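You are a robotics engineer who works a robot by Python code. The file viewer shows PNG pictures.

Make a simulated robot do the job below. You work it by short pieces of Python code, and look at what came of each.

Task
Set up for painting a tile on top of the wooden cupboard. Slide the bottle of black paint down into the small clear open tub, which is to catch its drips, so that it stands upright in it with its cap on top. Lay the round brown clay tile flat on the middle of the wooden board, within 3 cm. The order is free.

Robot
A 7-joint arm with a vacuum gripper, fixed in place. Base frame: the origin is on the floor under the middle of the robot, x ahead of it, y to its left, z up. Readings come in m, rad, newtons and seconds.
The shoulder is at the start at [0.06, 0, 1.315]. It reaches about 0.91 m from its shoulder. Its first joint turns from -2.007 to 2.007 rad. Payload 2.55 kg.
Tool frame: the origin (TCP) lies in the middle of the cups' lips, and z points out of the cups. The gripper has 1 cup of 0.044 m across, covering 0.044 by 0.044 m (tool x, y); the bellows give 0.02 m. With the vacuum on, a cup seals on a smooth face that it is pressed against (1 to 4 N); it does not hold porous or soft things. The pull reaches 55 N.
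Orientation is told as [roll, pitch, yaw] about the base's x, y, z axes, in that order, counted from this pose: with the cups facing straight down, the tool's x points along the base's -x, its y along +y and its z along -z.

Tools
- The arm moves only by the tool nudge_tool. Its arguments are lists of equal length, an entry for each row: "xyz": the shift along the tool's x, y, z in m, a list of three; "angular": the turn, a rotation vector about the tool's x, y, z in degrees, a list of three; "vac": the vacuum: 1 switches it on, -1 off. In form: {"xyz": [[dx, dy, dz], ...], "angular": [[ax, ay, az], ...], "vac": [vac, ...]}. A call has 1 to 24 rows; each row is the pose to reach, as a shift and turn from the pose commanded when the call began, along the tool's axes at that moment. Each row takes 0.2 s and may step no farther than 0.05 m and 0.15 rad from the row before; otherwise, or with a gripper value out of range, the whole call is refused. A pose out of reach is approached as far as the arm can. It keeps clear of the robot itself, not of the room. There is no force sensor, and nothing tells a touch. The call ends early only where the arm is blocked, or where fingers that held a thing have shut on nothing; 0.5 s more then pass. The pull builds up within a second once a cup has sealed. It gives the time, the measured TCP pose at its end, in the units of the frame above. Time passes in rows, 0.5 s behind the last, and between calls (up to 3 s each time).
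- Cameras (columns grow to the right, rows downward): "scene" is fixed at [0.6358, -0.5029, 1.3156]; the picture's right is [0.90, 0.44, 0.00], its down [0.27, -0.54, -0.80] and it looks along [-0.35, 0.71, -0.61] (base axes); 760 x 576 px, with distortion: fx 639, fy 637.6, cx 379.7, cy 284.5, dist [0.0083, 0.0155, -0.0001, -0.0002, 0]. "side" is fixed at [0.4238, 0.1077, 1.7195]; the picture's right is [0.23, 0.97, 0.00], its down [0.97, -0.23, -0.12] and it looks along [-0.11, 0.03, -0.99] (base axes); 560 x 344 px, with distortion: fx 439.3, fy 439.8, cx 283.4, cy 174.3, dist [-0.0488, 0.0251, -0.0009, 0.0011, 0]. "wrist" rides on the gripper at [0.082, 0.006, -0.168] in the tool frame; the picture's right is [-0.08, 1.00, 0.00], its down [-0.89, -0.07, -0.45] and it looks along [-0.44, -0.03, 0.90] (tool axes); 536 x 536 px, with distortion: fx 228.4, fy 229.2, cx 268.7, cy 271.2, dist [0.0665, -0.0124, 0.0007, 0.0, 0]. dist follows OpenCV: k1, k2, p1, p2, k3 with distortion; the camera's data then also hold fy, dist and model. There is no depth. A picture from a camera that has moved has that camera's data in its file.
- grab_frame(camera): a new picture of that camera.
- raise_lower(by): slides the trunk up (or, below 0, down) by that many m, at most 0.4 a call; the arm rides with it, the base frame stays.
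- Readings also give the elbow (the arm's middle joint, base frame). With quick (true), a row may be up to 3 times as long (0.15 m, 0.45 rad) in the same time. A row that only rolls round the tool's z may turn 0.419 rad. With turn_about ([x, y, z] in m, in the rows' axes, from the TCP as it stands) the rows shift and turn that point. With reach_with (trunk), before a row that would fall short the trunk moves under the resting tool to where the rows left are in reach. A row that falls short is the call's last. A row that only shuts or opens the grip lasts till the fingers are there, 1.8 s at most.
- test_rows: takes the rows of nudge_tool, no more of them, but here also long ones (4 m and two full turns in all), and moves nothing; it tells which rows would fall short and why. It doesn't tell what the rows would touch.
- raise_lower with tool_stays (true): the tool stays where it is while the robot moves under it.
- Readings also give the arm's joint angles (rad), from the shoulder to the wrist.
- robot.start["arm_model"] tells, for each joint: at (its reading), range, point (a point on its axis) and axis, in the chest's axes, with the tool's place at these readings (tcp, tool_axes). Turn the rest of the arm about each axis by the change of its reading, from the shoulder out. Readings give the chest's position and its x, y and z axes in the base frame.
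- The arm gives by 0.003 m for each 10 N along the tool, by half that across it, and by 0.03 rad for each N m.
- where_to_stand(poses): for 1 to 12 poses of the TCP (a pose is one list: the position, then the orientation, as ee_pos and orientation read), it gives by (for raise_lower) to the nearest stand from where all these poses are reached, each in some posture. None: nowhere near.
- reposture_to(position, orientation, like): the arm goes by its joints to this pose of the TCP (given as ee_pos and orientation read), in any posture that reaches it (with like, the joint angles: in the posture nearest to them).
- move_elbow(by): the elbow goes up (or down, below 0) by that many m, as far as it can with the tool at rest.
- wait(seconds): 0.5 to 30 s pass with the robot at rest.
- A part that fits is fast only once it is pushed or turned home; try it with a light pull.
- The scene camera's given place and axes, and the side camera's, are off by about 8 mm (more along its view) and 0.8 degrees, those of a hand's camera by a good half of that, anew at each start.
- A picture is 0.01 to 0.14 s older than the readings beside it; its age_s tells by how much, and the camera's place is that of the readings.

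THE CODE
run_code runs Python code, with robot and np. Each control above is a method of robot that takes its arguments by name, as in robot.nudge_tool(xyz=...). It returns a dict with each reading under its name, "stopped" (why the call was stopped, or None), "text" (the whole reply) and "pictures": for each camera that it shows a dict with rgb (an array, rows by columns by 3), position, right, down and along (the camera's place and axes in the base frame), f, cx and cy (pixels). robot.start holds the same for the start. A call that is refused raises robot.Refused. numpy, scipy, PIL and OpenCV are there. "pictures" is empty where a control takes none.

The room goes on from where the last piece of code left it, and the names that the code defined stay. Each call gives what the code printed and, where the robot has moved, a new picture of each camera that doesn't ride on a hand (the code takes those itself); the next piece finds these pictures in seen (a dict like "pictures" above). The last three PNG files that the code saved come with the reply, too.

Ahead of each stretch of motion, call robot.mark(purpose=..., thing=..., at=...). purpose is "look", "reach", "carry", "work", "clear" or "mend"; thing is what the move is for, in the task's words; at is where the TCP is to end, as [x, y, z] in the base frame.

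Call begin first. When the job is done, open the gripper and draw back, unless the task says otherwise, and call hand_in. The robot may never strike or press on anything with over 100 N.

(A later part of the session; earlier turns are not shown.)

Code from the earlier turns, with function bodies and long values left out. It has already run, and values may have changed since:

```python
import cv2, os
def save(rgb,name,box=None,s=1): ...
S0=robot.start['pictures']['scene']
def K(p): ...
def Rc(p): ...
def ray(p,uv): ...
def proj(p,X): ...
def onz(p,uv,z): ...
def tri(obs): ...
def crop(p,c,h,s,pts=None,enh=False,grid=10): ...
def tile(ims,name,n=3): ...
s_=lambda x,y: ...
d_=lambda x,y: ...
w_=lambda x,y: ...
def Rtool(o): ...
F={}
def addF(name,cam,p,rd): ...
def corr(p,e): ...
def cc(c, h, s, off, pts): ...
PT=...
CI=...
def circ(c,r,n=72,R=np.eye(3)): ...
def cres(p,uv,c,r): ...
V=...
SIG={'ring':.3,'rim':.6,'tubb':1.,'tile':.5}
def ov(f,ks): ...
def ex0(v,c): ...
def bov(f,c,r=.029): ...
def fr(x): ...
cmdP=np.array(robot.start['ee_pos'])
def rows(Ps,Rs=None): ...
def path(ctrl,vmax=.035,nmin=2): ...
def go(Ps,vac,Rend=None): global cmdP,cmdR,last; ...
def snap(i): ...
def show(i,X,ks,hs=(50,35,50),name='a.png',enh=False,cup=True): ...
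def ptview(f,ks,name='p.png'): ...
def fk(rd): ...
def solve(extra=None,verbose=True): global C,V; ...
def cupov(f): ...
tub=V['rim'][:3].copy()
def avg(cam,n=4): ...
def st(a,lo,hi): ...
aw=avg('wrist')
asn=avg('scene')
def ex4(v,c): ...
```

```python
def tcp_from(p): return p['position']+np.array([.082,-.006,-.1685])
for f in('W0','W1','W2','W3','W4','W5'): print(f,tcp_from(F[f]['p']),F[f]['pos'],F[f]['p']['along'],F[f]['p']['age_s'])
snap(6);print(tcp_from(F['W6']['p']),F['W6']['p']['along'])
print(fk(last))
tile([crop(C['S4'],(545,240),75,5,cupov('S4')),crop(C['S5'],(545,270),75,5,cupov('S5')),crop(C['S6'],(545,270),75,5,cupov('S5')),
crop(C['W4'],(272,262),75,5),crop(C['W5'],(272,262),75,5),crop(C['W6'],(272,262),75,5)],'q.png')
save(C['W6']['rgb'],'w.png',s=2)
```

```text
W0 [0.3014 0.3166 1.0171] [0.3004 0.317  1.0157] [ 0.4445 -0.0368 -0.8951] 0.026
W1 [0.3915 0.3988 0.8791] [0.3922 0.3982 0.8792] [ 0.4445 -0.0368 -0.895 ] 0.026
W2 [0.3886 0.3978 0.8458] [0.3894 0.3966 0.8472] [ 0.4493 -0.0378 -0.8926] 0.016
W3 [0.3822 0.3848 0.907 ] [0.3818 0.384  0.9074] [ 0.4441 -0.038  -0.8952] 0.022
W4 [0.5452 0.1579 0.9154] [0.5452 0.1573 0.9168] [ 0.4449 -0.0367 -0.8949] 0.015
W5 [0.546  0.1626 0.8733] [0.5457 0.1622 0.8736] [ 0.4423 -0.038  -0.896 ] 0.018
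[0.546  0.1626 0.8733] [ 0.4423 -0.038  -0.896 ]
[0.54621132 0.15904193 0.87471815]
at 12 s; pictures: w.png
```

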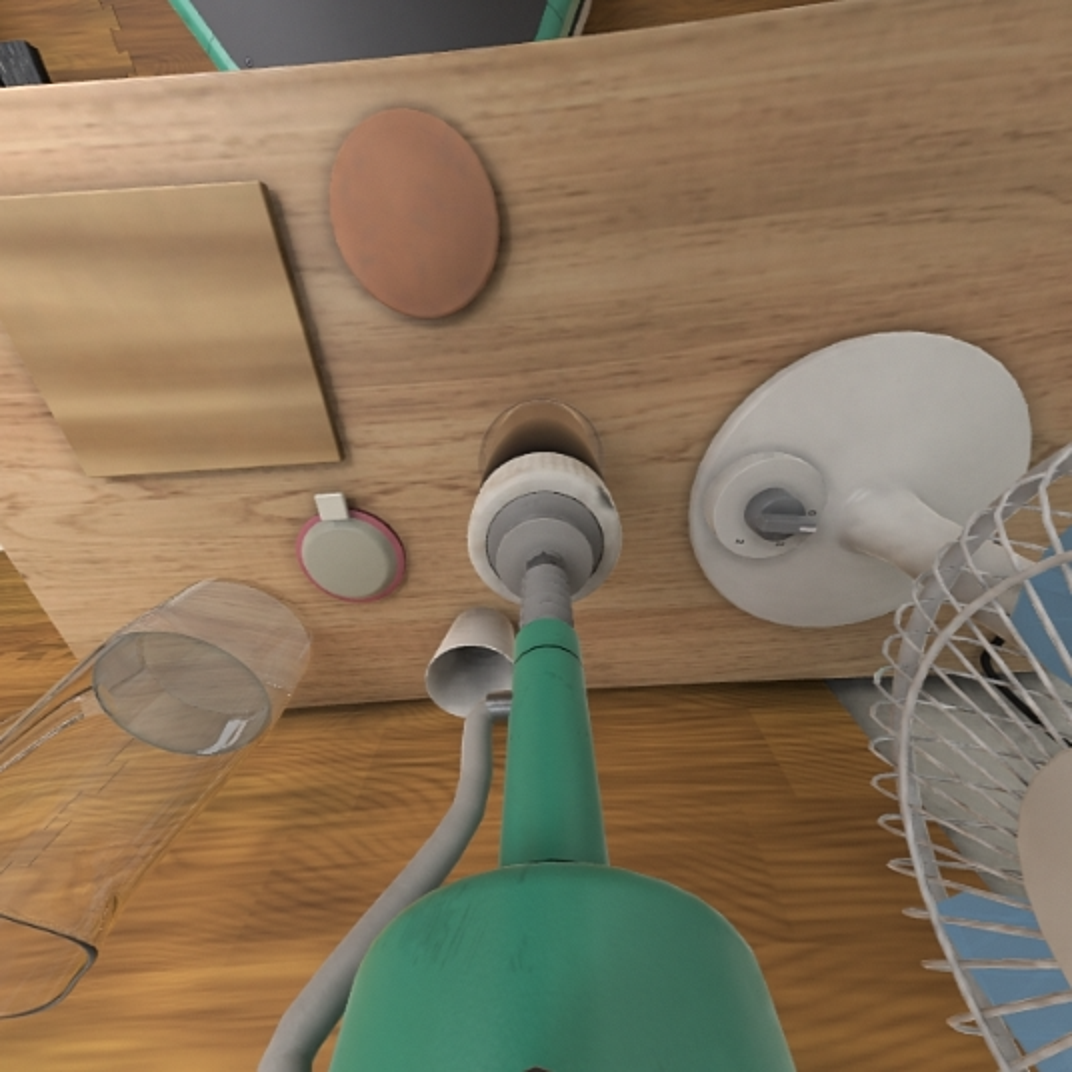

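View /workdir/runs/start0/q.png

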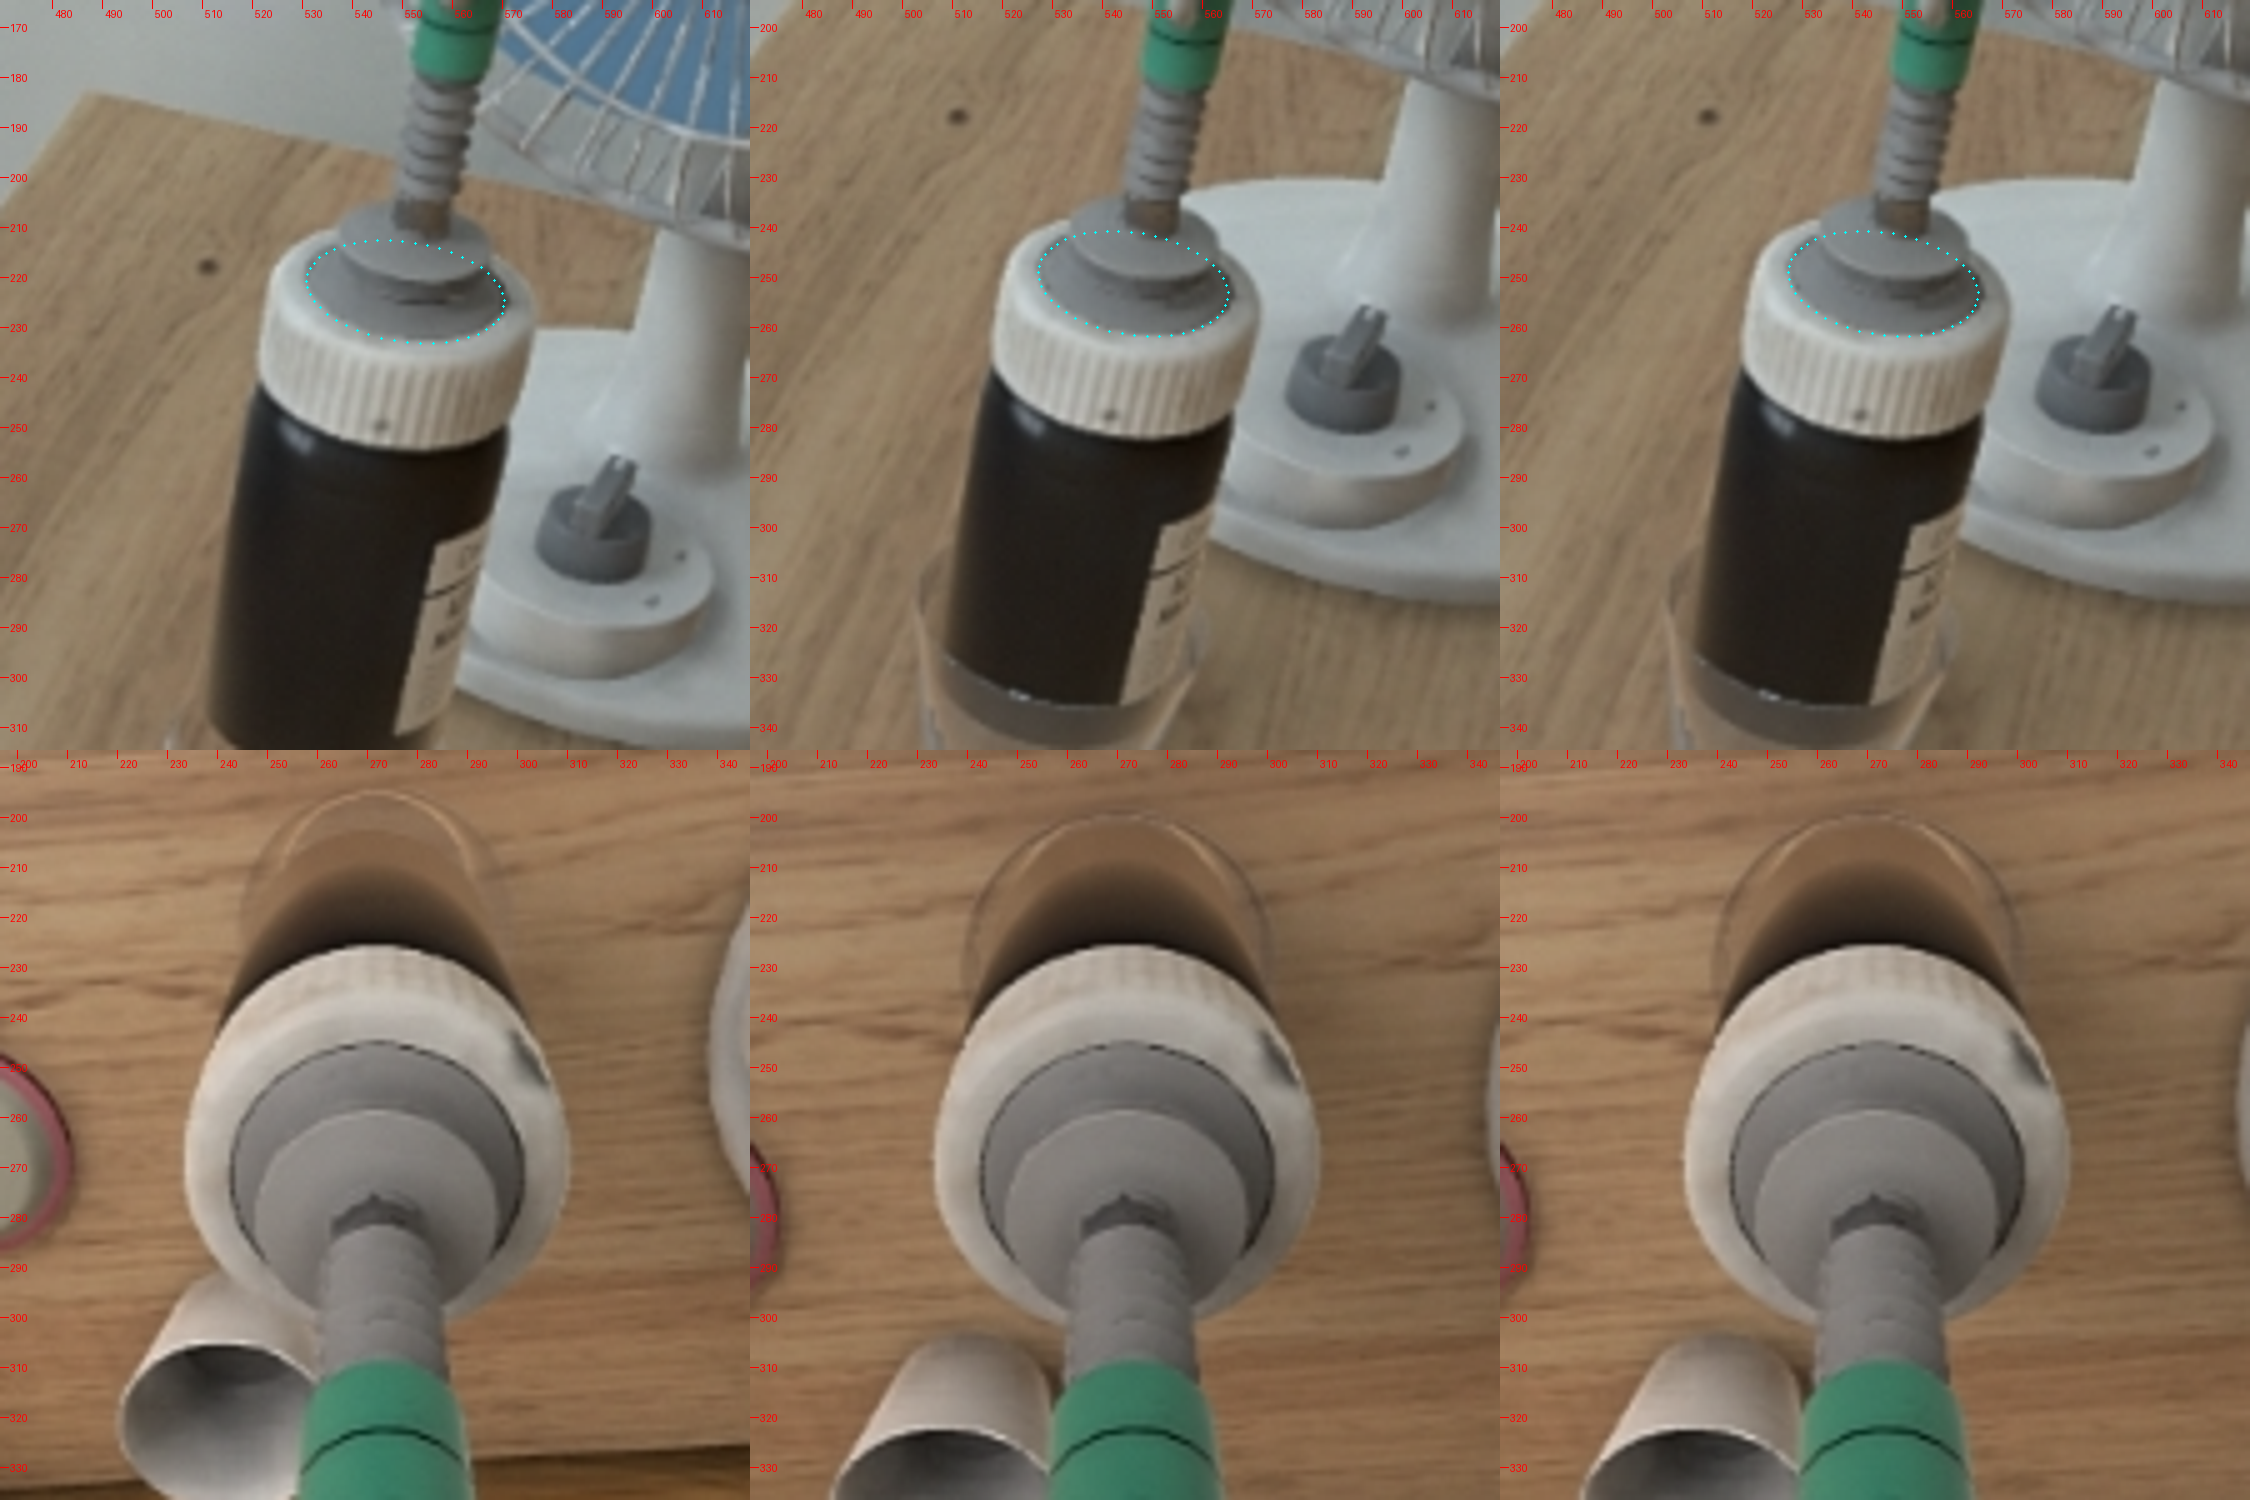

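```python
def envel(f,uv,c,zs):
    uv=np.array(uv);t=np.linspace(0,len(uv)-1,200);uv=np.c_[np.interp(t,range(len(uv)),uv[:,0]),np.interp(t,range(len(uv)),uv[:,1])]
    return np.round([1000*np.linalg.norm(onz(C[f],uv,z)[:,:2]-c[:2],axis=1).min() for z in zs],1)
zs=np.arange(.72,.771,.005);c=V['rim'];print(zs)
print('inL ',envel('S0',cc((530,328),37,8,(0,600),[(86,790),(98,870),(115,950),(133,1020),(155,1075),(185,1110)]),c,zs))
print('inR ',envel('S0',cc((530,328),37,8,(0,600),[(540,870),(505,940),(465,1000),(425,1060),(385,1105)]),c,zs))
print('outL',envel('S0',cc((530,328),37,8,(0,600),[(78,790),(82,900),(85,1000),(100,1055),(135,1095),(185,1125)]),c,zs))
print('outR',envel('S0',cc((530,328),37,8,(0,600),[(547,870),(515,945),(475,1020),(440,1080),(400,1120)]),c,zs))
print('inW ',envel('W1',cc((124,334),40,10,(0,0),[(140,335),(240,270),(340,215),(440,175),(500,163)]),c,zs))
print('inW ',envel('W1',cc((124,334),40,10,(0,0),[(560,168),(630,200),(668,260),(675,340),(665,420),(645,495)]),c,zs))
print('outW',envel('W1',cc((124,334),40,10,(0,0),[(130,335),(240,260),(340,193),(420,148),(500,131)]),c,zs))
print('outW',envel('W1',cc((124,334),40,10,(0,0),[(610,157),(690,222),(722,300),(700,380),(675,440),(650,500)]),c,zs))
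zb=np.arange(.785,.85,.005);print(zb)
print(envel('S4',cc((535,305),45,10,(900,0),[(1172,0),(1145,200),(1122,370),(1112,465),(1135,515),(1200,570),(1290,603),(1380,615)]),V['foot'],zb))
print(envel('S4',cc((535,305),45,10,(900,0),[(1700,10),(1655,220),(1610,420),(1588,505),(1540,570),(1470,603)]),V['foot'],zb))
asn5=avg('scene');aw5=avg('wrist')
tile([crop(st(S0['rgb'].astype(float),[90,70,50],[175,150,130]),(530,328),37,12),crop(st(asn5,[20,20,10],[165,140,120]),(530,328),37,12)],'q.png')
tile([crop(st(aw5,[90,60,35],[165,130,100]),(271,225),37,12,ov('W5',['rim'])),crop(aw5,(166,240),20,18,proj(C['W5'],[V['b2'],V['tab']]))],'r.png')
g=lambda f:cv2.cvtColor(C[f]['rgb'].astype(np.uint8),cv2.COLOR_RGB2GRAY)[0:70,0:230].astype(np.float32)
for i in range(7): print(i,cv2.phaseCorrelate(g('S0'),g('S%d'%i),cv2.createHanningWindow((230,70),cv2.CV_32F)))
```

```text
[0.72  0.725 0.73  0.735 0.74  0.745 0.75  0.755 0.76  0.765 0.77 ]
inL  [22.  24.  25.6 27.2 28.7 30.1 31.6 33.  34.2 35.3 36.5]
inR  [23.9 25.8 27.5 28.9 30.2 31.6 32.9 34.3 35.4 36.3 37.2]
outL [28.7 31.3 32.1 32.9 33.6 34.3 35.  35.7 36.5 37.2 37.9]
outR [27.8 29.8 31.2 32.3 33.4 34.4 35.3 36.3 37.  37.6 38.3]
inW  [22.5 25.2 27.1 29.  30.8 32.1 33.4 34.6 35.6 36.5 37.4]
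inW  [20.6 23.2 25.7 27.7 29.5 31.3 32.6 34.  35.3 37.4 40.1]
outW [28.3 30.4 31.5 32.7 33.5 34.3 35.1 35.9 36.7 37.5 38.3]
outW [27.3 29.8 31.1 32.  32.8 33.6 34.4 35.2 36.2 38.1 40.7]
[0.785 0.79  0.795 0.8   0.805 0.81  0.815 0.82  0.825 0.83  0.835 0.84
 0.845]
[23.7 28.6 28.9 29.1 29.2 29.3 29.4 29.5 29.7 29.8 29.9 30.  30.1]
[25.7 29.5 31.3 31.5 31.6 31.7 31.6 31.6 31.6 31.6 31.6 31.6 31.5]
0 ((-1.4210854715202004e-14, -1.4210854715202004e-14), 0.9999999999875588)
1 ((0.7500340221517376, -0.05232987940407696), 1.0101977335634056)
2 ((-2.491013576012932, -0.26110212490703333), 1.021398769374247)
3 ((-2.0338626080749123, -0.21363798903406916), 1.0323264201482136)
4 ((-2.24744868859824, -0.42470154346921163), 1.0589529327772282)
5 ((-3.75897760655711, -1.2622520041005885), 0.9656911929448445)
6 ((-3.7624727530459836, -1.2409208294459972), 0.9665221121576097)
at 12 s; pictures: q.png, r.png
```

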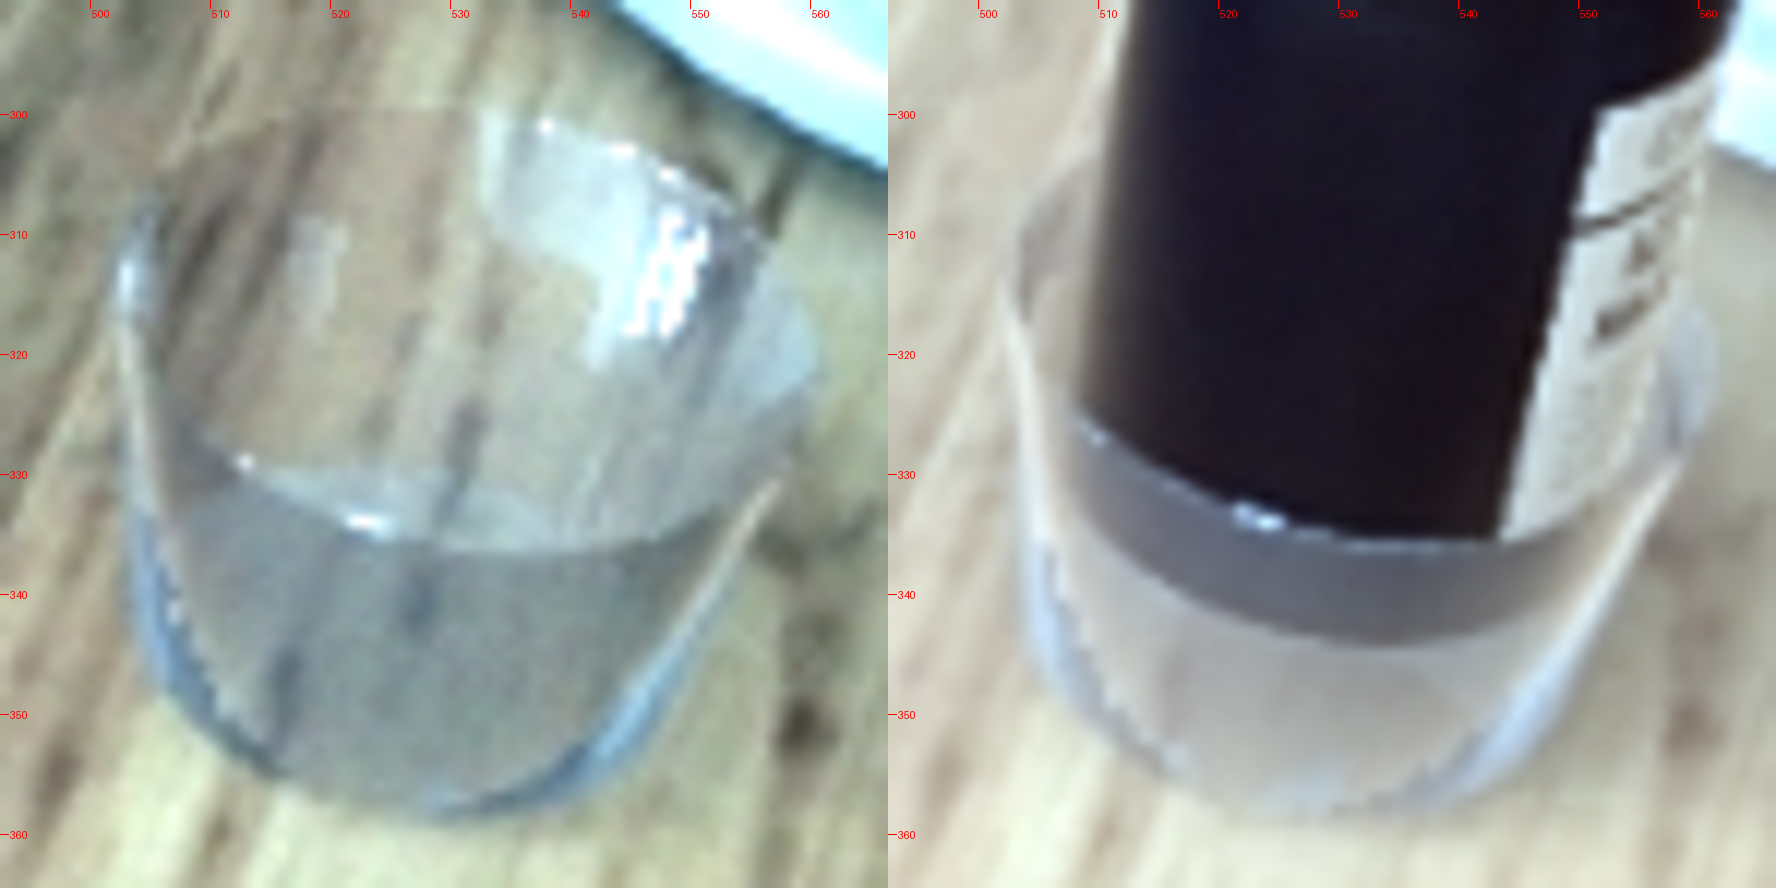

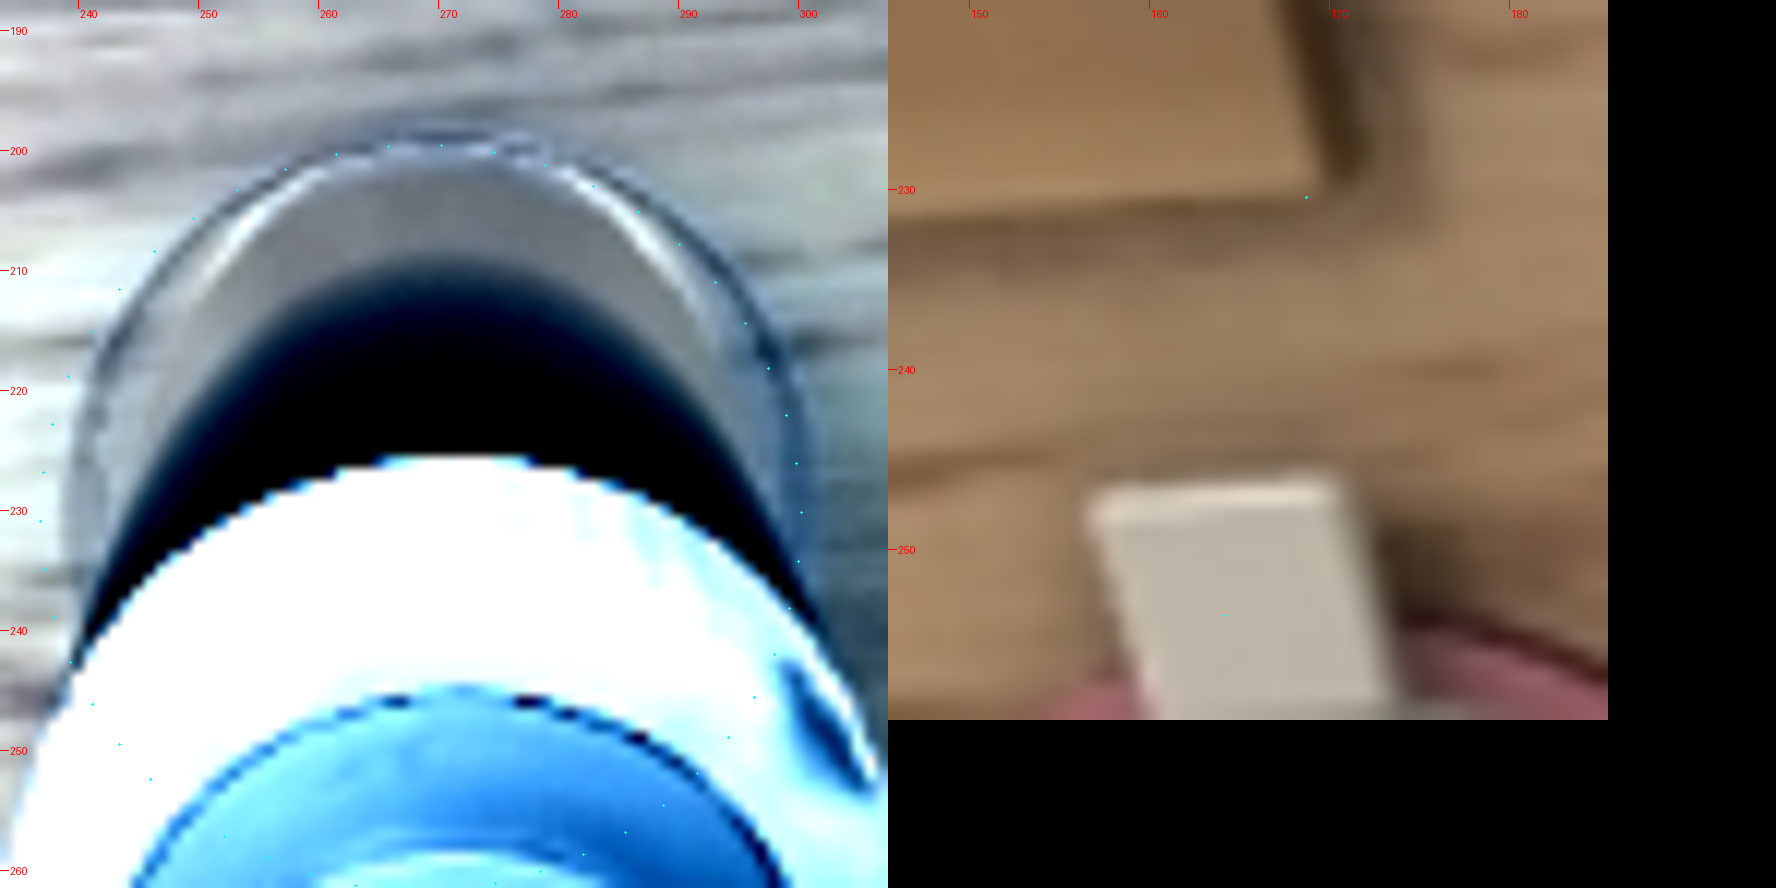

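```python
print({k:v for k,v in last.items() if k not in('pictures','text')})
keep=cmdP.copy()
for s,c,v in [([.3004,.317,1.0157],[[.3826,.4003,.9336],[.3926,.4003,.8766]],.035),([.3926,.4003,.8766],[[.3931,.4007,.8427]],.012),([.3931,.4007,.8427],[[.3931,.4007,.8827],[.383,.385,.905]],.022),([.383,.385,.905],[[.365,.30,.92],[.42,.17,.922],[.545,.1604,.915]],.032),([.545,.1604,.915],[[.545,.1621,.907],[.545,.1621,.865]],.01)]:
    cmdP=np.array(s);q=path(c,v);print(len(q),np.round(q[:,2],4))
cmdP=keep
```

```text
{'stopped': None, 'time_s': 12.1, 'ee_pos': [0.5457, 0.1622, 0.8736], 'orientation': [-0.005, 0.004, 0.001], 'joint angles': [-0.319, 1.014, 0.51, 0.942, -0.003, 0.682, 0.319], 'elbow': [0.3359, 0.0923, 1.3688], "joints allow a turn about the tool's z of": [2.618, -3.316], 'trunk travel left (down, up)': [-0.867, 0.123], 'chest position': [-0.0048, 0.0001, 1.315], 'chest axes': [[1.0, 0.0, 0.0036], [0.0, 1.0, -0.0004], [-0.0036, 0.0004, 1.0]]}
9 [1.0119 1.0016 0.9861 0.9666 0.9445 0.9213 0.8995 0.883  0.8766]
5 [0.8731 0.8647 0.8546 0.8462 0.8427]
5 [0.8496 0.866  0.8849 0.8995 0.905 ]
16 [0.9056 0.9074 0.9099 0.913  0.916  0.9187 0.9205 0.9211 0.9209 0.92
 0.9189 0.9177 0.9167 0.9158 0.9152 0.915 ]
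8 [0.9129 0.9072 0.8992 0.89   0.8808 0.8728 0.8672 0.865 ]
at 12 s; pictures: none, as the robot has not moved
```

```python
go([cmdP+[0,-.0002,-.002],cmdP+[0,-.0004,-.004]],1)
snap(7)
def shift(f0,f1,box):
    g=lambda f:cv2.cvtColor(C[f]['rgb'].astype(np.uint8),cv2.COLOR_RGB2GRAY).astype(np.float32)
    x0,y0,x1,y1=box;m=25
    up=lambda a:cv2.resize(a,None,fx=8,fy=8,interpolation=cv2.INTER_CUBIC)
    r=cv2.matchTemplate(up(g(f1)[y0-m:y1+m,x0-m:x1+m]),up(g(f0)[y0:y1,x0:x1]),cv2.TM_CCOEFF_NORMED);_,v,_,l=cv2.minMaxLoc(r)
    return np.array(l)/8-m,round(v,3)
print('bottle',shift('S6','S7',(522,266,562,312)),'cup in wrist',shift('W6','W7',(250,240,295,285)),shift('W4','W6',(250,240,295,285)))
tile([crop(C['S6'],(540,285),80,5),crop(C['S7'],(540,285),80,5)],'q.png')
```

```text
time_s: 12.8
ee_pos: [0.5479, 0.1611, 0.8718]
orientation: [-0.003, 0.006, 0.001]
joint angles: [-0.318, 1.028, 0.503, 0.93, 0.0, 0.689, 0.314]
elbow: [0.338, 0.0892, 1.3672]
joints allow a turn about the tool's z of: [2.618, -3.316]
trunk travel left (down, up): [-0.867, 0.123]
chest position: [-0.0053, 0.0, 1.3149]
chest axes: [[1.0, 0.0001, 0.004], [0.0, 1.0, -0.0004], [-0.004, 0.0004, 1.0]]
cmd [0.545  0.1617 0.861 ] err [ 0.0029 -0.0006  0.0108]
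bottle (array([0.75, 0.75]), 0.998) cup in wrist (array([0.125, 0.875]), 0.991) (array([0., 0.]), 0.997)
at 13 s; pictures: scene, side, q.png
```

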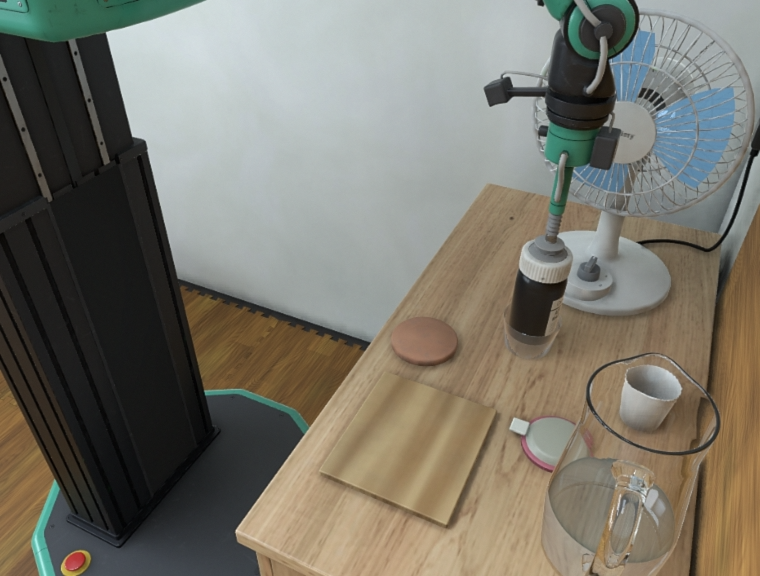

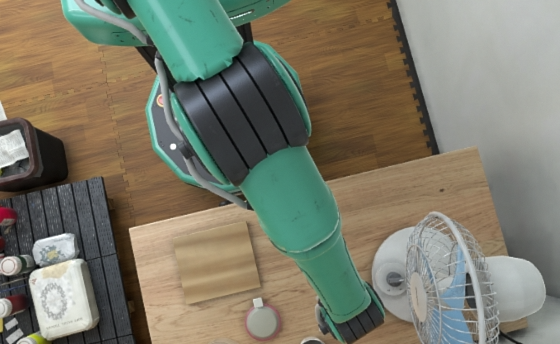

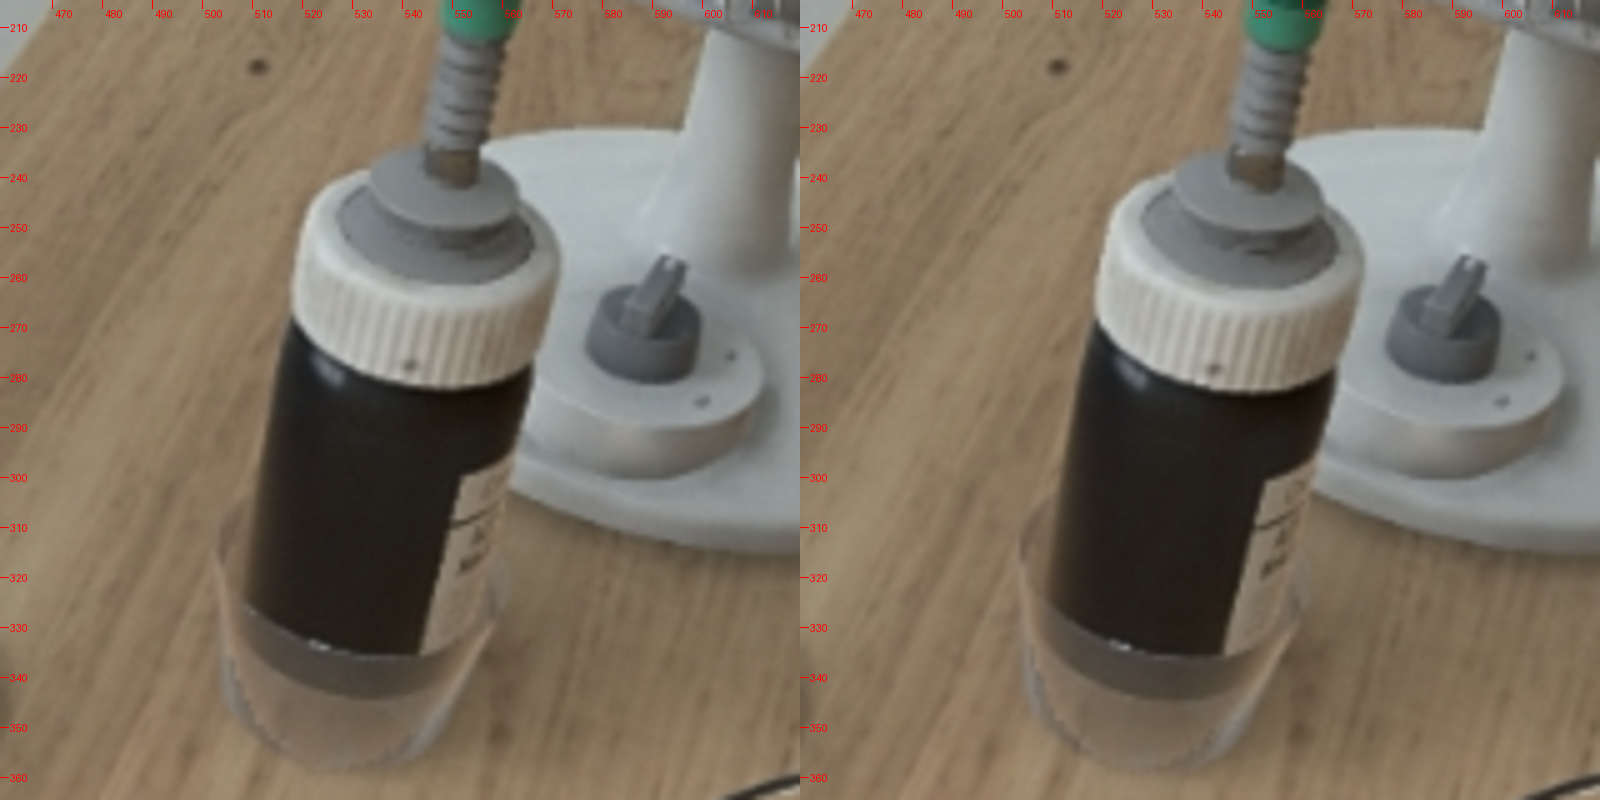

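```python
robot.mark(purpose='clear',thing='bottle of black paint',at=[.545,.162,.91])
p0=cmdP.copy()
zs=[.865,.869,.869,.8695,.871,.876,.886,.900,.908]
go([[p0[0],p0[1],z] for z in zs],[1,1]+[-1]*7)
snap(8)
print('bottle',shift('S7','S8',(522,266,562,312)))
tile([crop(C['S8'],(540,285),80,5,ov('S8',['rim'])),crop(C['W8'],(272,245),57,7)],'q.png')
```

```text
time_s: 15.9
ee_pos: [0.5455, 0.1603, 0.9095]
orientation: [0.0, -0.002, 0.002]
joint angles: [-0.316, 0.873, 0.538, 1.045, 0.002, 0.682, 0.312]
elbow: [0.3263, 0.0872, 1.4057]
joints allow a turn about the tool's z of: [2.618, -3.316]
trunk travel left (down, up): [-0.867, 0.123]
chest position: [0.002, 0.0017, 1.3145]
chest axes: [[1.0, 0.0, -0.0013], [0.0, 1.0, -0.0017], [0.0013, 0.0017, 1.0]]
cmd [0.545  0.1617 0.908 ] err [ 0.0005 -0.0014  0.0015]
bottle (array([-0.125, -0.25 ]), 0.998)
at 16 s; pictures: scene, side, q.png
```

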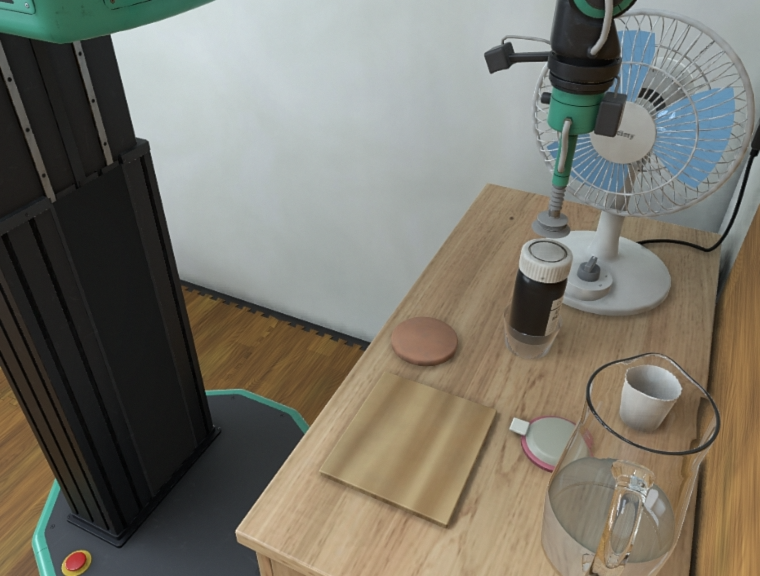

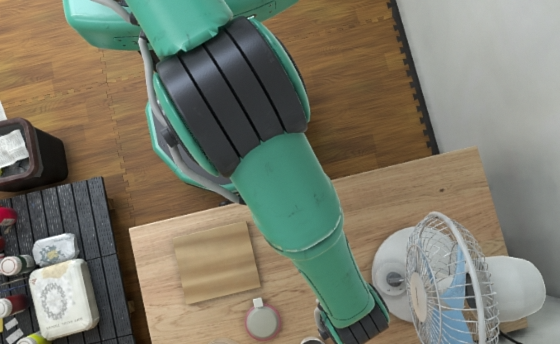

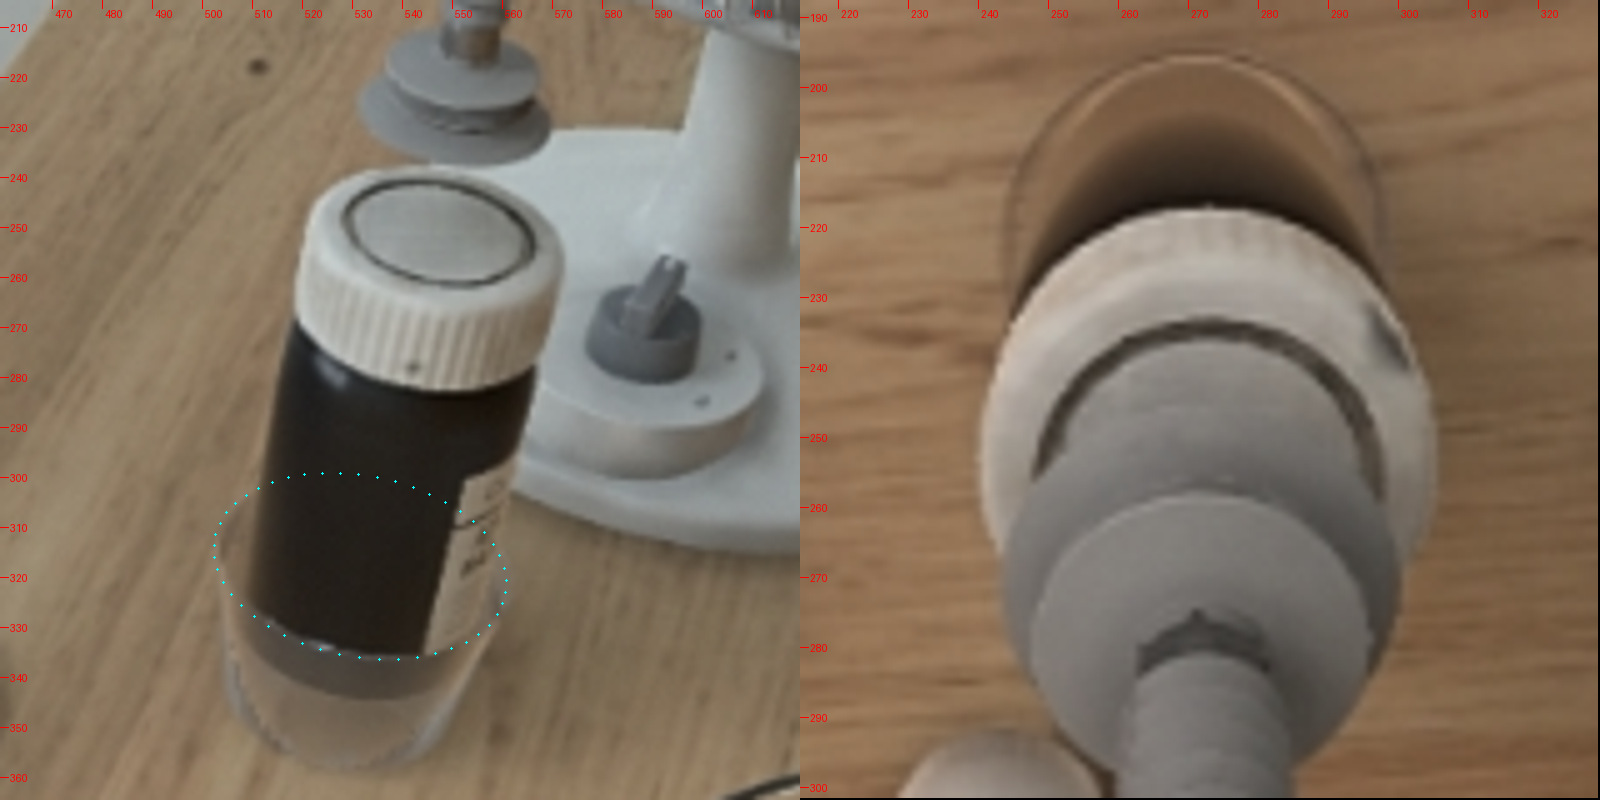

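```python
tl=V['tile'][:3].copy();off=np.array([0,.0012,-.0018])
robot.mark(purpose='reach',thing='round brown clay tile',at=tl.tolist())
T=tl+off
Ps=list(path([[.44,.113,.915],[T[0],T[1],.85],T+[0,0,-.004]],.028))
print(np.round(Ps,3))
go(Ps+[Ps[-1]]*2,[-1]*(len(Ps)-1)+[1]*3)
snap(9)
print('cup',shift('W8','W9',(255,255,290,290)))
tile([crop(C['S9'],(424,325),57,7,ov('S9',['tile'])),crop(C['W9'],(272,270),66,6)],'q.png')
```

```text
[[0.542 0.16  0.908]
 [0.533 0.156 0.909]
 [0.52  0.15  0.909]
 [0.503 0.142 0.909]
 [0.483 0.133 0.908]
 [0.46  0.122 0.904]
 [0.438 0.112 0.895]
 [0.425 0.106 0.871]
 [0.421 0.105 0.844]
 [0.419 0.104 0.818]
 [0.418 0.103 0.793]
 [0.417 0.103 0.77 ]
 [0.417 0.103 0.751]
 [0.417 0.103 0.737]
 [0.417 0.103 0.727]
 [0.417 0.103 0.724]]
time_s: 19.6
ee_pos: [0.4143, 0.0997, 0.7262]
orientation: [-0.001, 0.004, 0.003]
joint angles: [-0.272, 1.107, 0.777, 1.077, -0.002, 0.188, 0.272]
elbow: [0.3236, 0.0729, 1.3033]
joints allow a turn about the tool's z of: [2.618, -3.142]
trunk travel left (down, up): [-0.867, 0.123]
chest position: [-0.0041, 0.001, 1.3145]
chest axes: [[1.0, 0.0, 0.0021], [0.0, 1.0, -0.0008], [-0.0021, 0.0008, 1.0]]
cmd [0.417  0.1026 0.7238] err [-0.0027 -0.0029  0.0024]
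cup (array([0.125, 3.25 ]), 0.973)
at 20 s; pictures: scene, side, q.png
```

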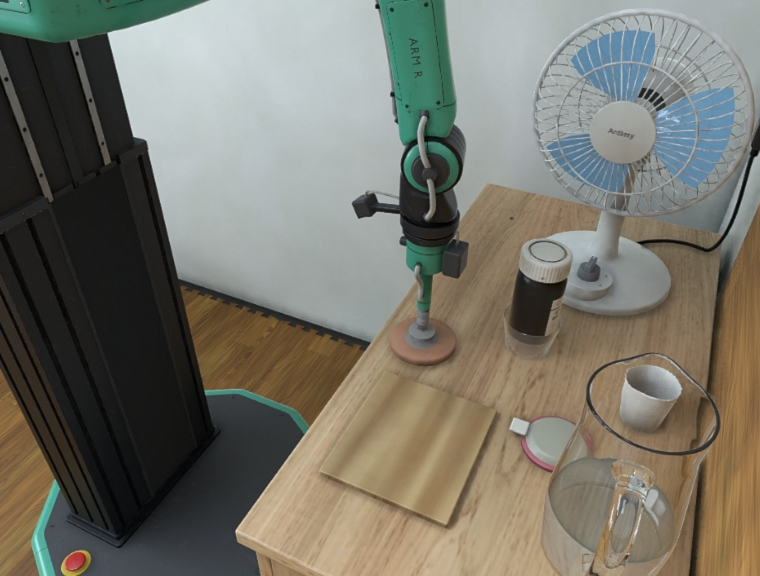

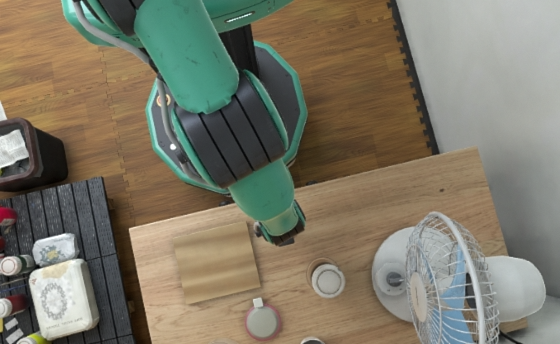

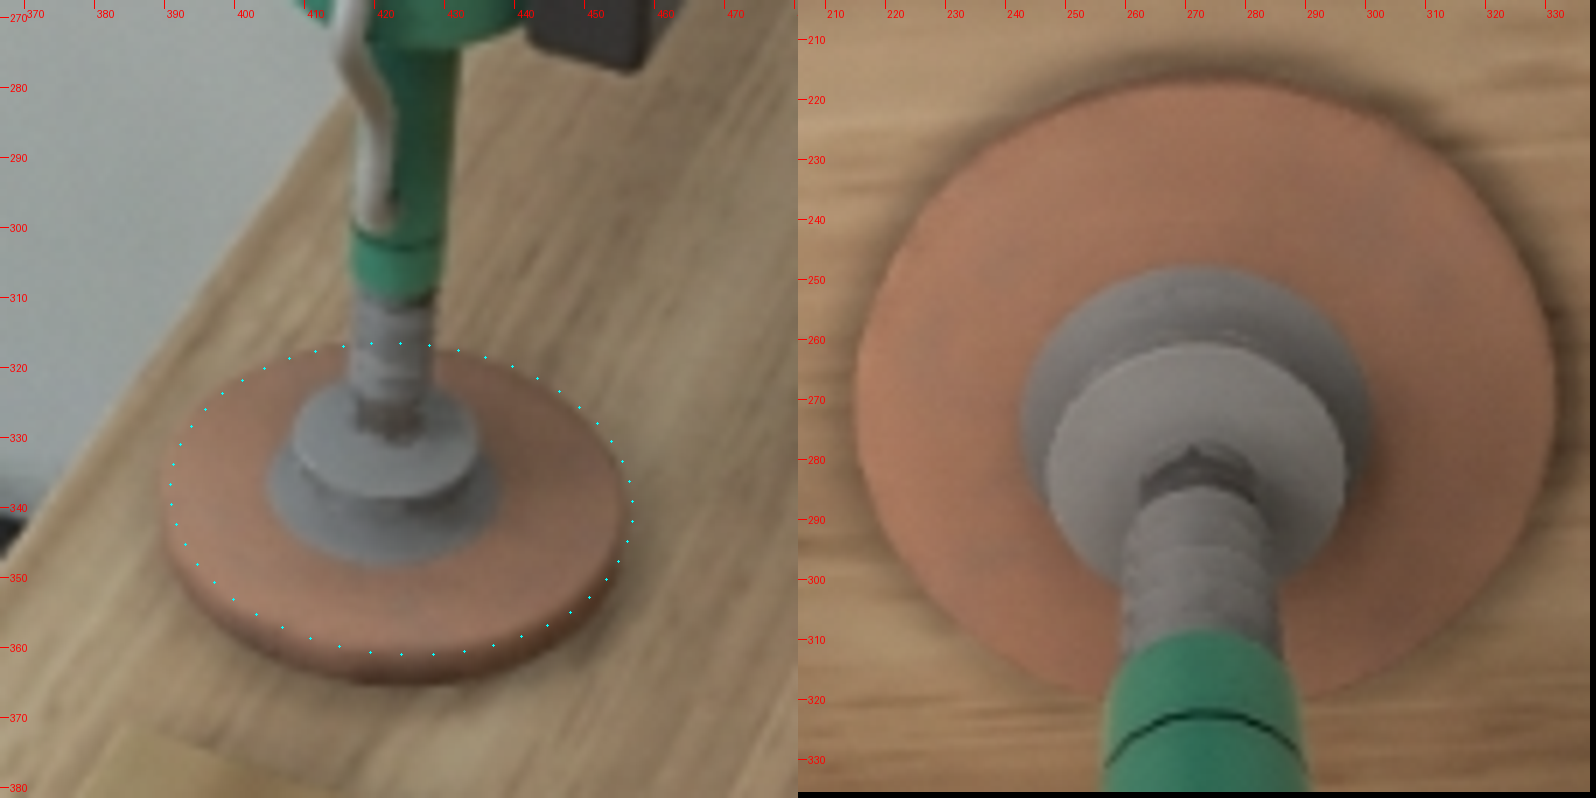

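```python
bc=np.mean([V[k] for k in('b1','b2','b3','b4')],0);th=bc[2]-V['knot'][2];print(bc,th)
robot.mark(purpose='carry',thing='round brown clay tile',at=[bc[0],bc[1],.7303+th])
go(path([cmdP+[0,0,.032],cmdP+[.004,-.014,.045]],.018),1)
snap(10)
print('cup',shift('W8','W10',(255,255,290,290)))
tile([crop(C['S10'],(424,325),57,7,ov('S10',['tile'])),crop(C['W10'],(272,270),66,6)],'q.png')
```

```text
[ 0.46909117 -0.06134936  0.72833828] 0.008874455729954267
time_s: 21.7
ee_pos: [0.4225, 0.0869, 0.769]
orientation: [-0.001, 0.002, 0.003]
joint angles: [-0.234, 0.949, 0.798, 1.192, -0.002, 0.204, 0.234]
elbow: [0.3284, 0.0644, 1.3461]
joints allow a turn about the tool's z of: [2.793, -3.142]
trunk travel left (down, up): [-0.867, 0.123]
chest position: [-0.0036, 0.0012, 1.3144]
chest axes: [[1.0, 0.0, 0.0018], [0.0, 1.0, -0.0009], [-0.0018, 0.0009, 1.0]]
cmd [0.421  0.0886 0.7688] err [ 0.0015 -0.0017  0.0002]
cup (array([0.125, 2.875]), 0.975)
at 22 s; pictures: scene, side, q.png
```

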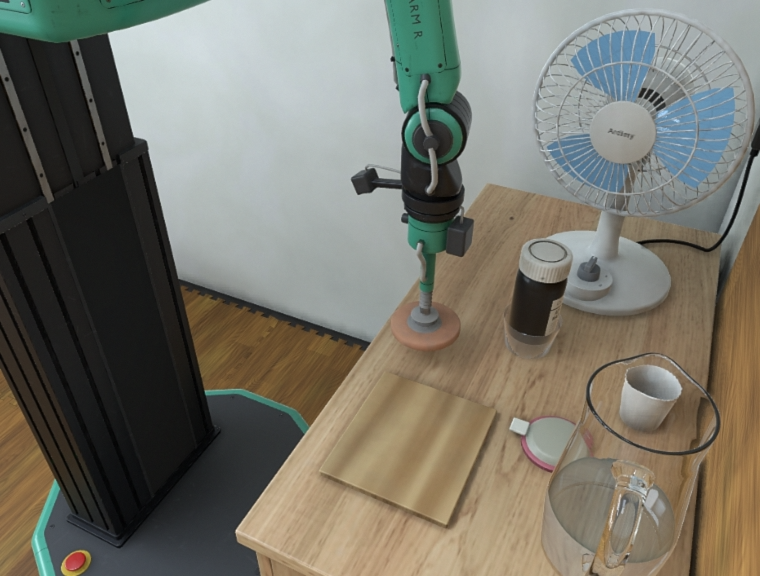

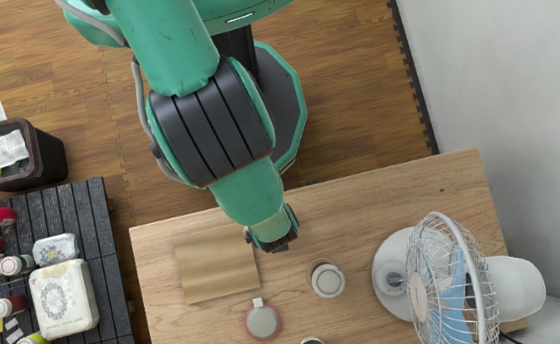

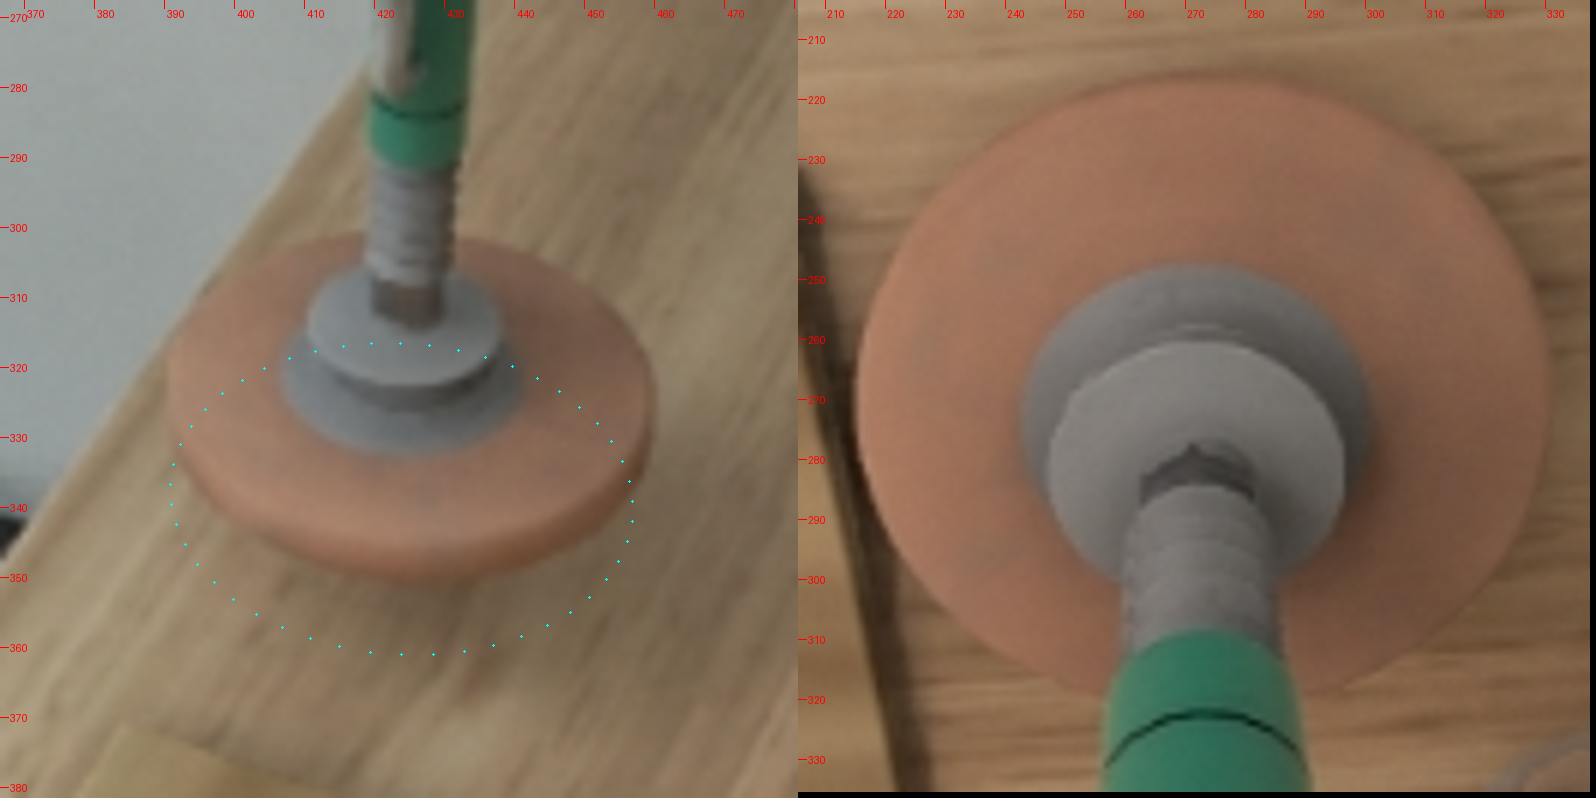

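```python
B=np.array([bc[0]-.0005,bc[1]+.001,.7345])
go(path([[B[0],B[1],.785],B],.02),1)
snap(11)
print('cup',shift('W8','W11',(255,255,290,290)))
tp=lambda f:proj(C[f],circ([bc[0],bc[1],tl[2]+th],V['tile'][3],48))
tile([crop(C['S11'],(412,432),57,7,tp('S11')),crop(C['W11'],(272,270),133,3)],'q.png')
```

```text
time_s: 24.7
ee_pos: [0.4684, -0.0626, 0.7369]
orientation: [-0.001, 0.004, 0.003]
joint angles: [0.15, 1.168, 0.679, 0.984, -0.005, 0.314, -0.147]
elbow: [0.3436, -0.0449, 1.2987]
joints allow a turn about the tool's z of: [3.142, -2.793]
trunk travel left (down, up): [-0.867, 0.123]
chest position: [-0.003, 0.0005, 1.3156]
chest axes: [[1.0, 0.0, 0.0022], [0.0, 1.0, -0.0014], [-0.0022, 0.0014, 1.0]]
cmd [ 0.4686 -0.0603  0.7345] err [-0.0002 -0.0023  0.0024]
cup (array([0.25 , 2.125]), 0.978)
at 25 s; pictures: scene, side, q.png
```

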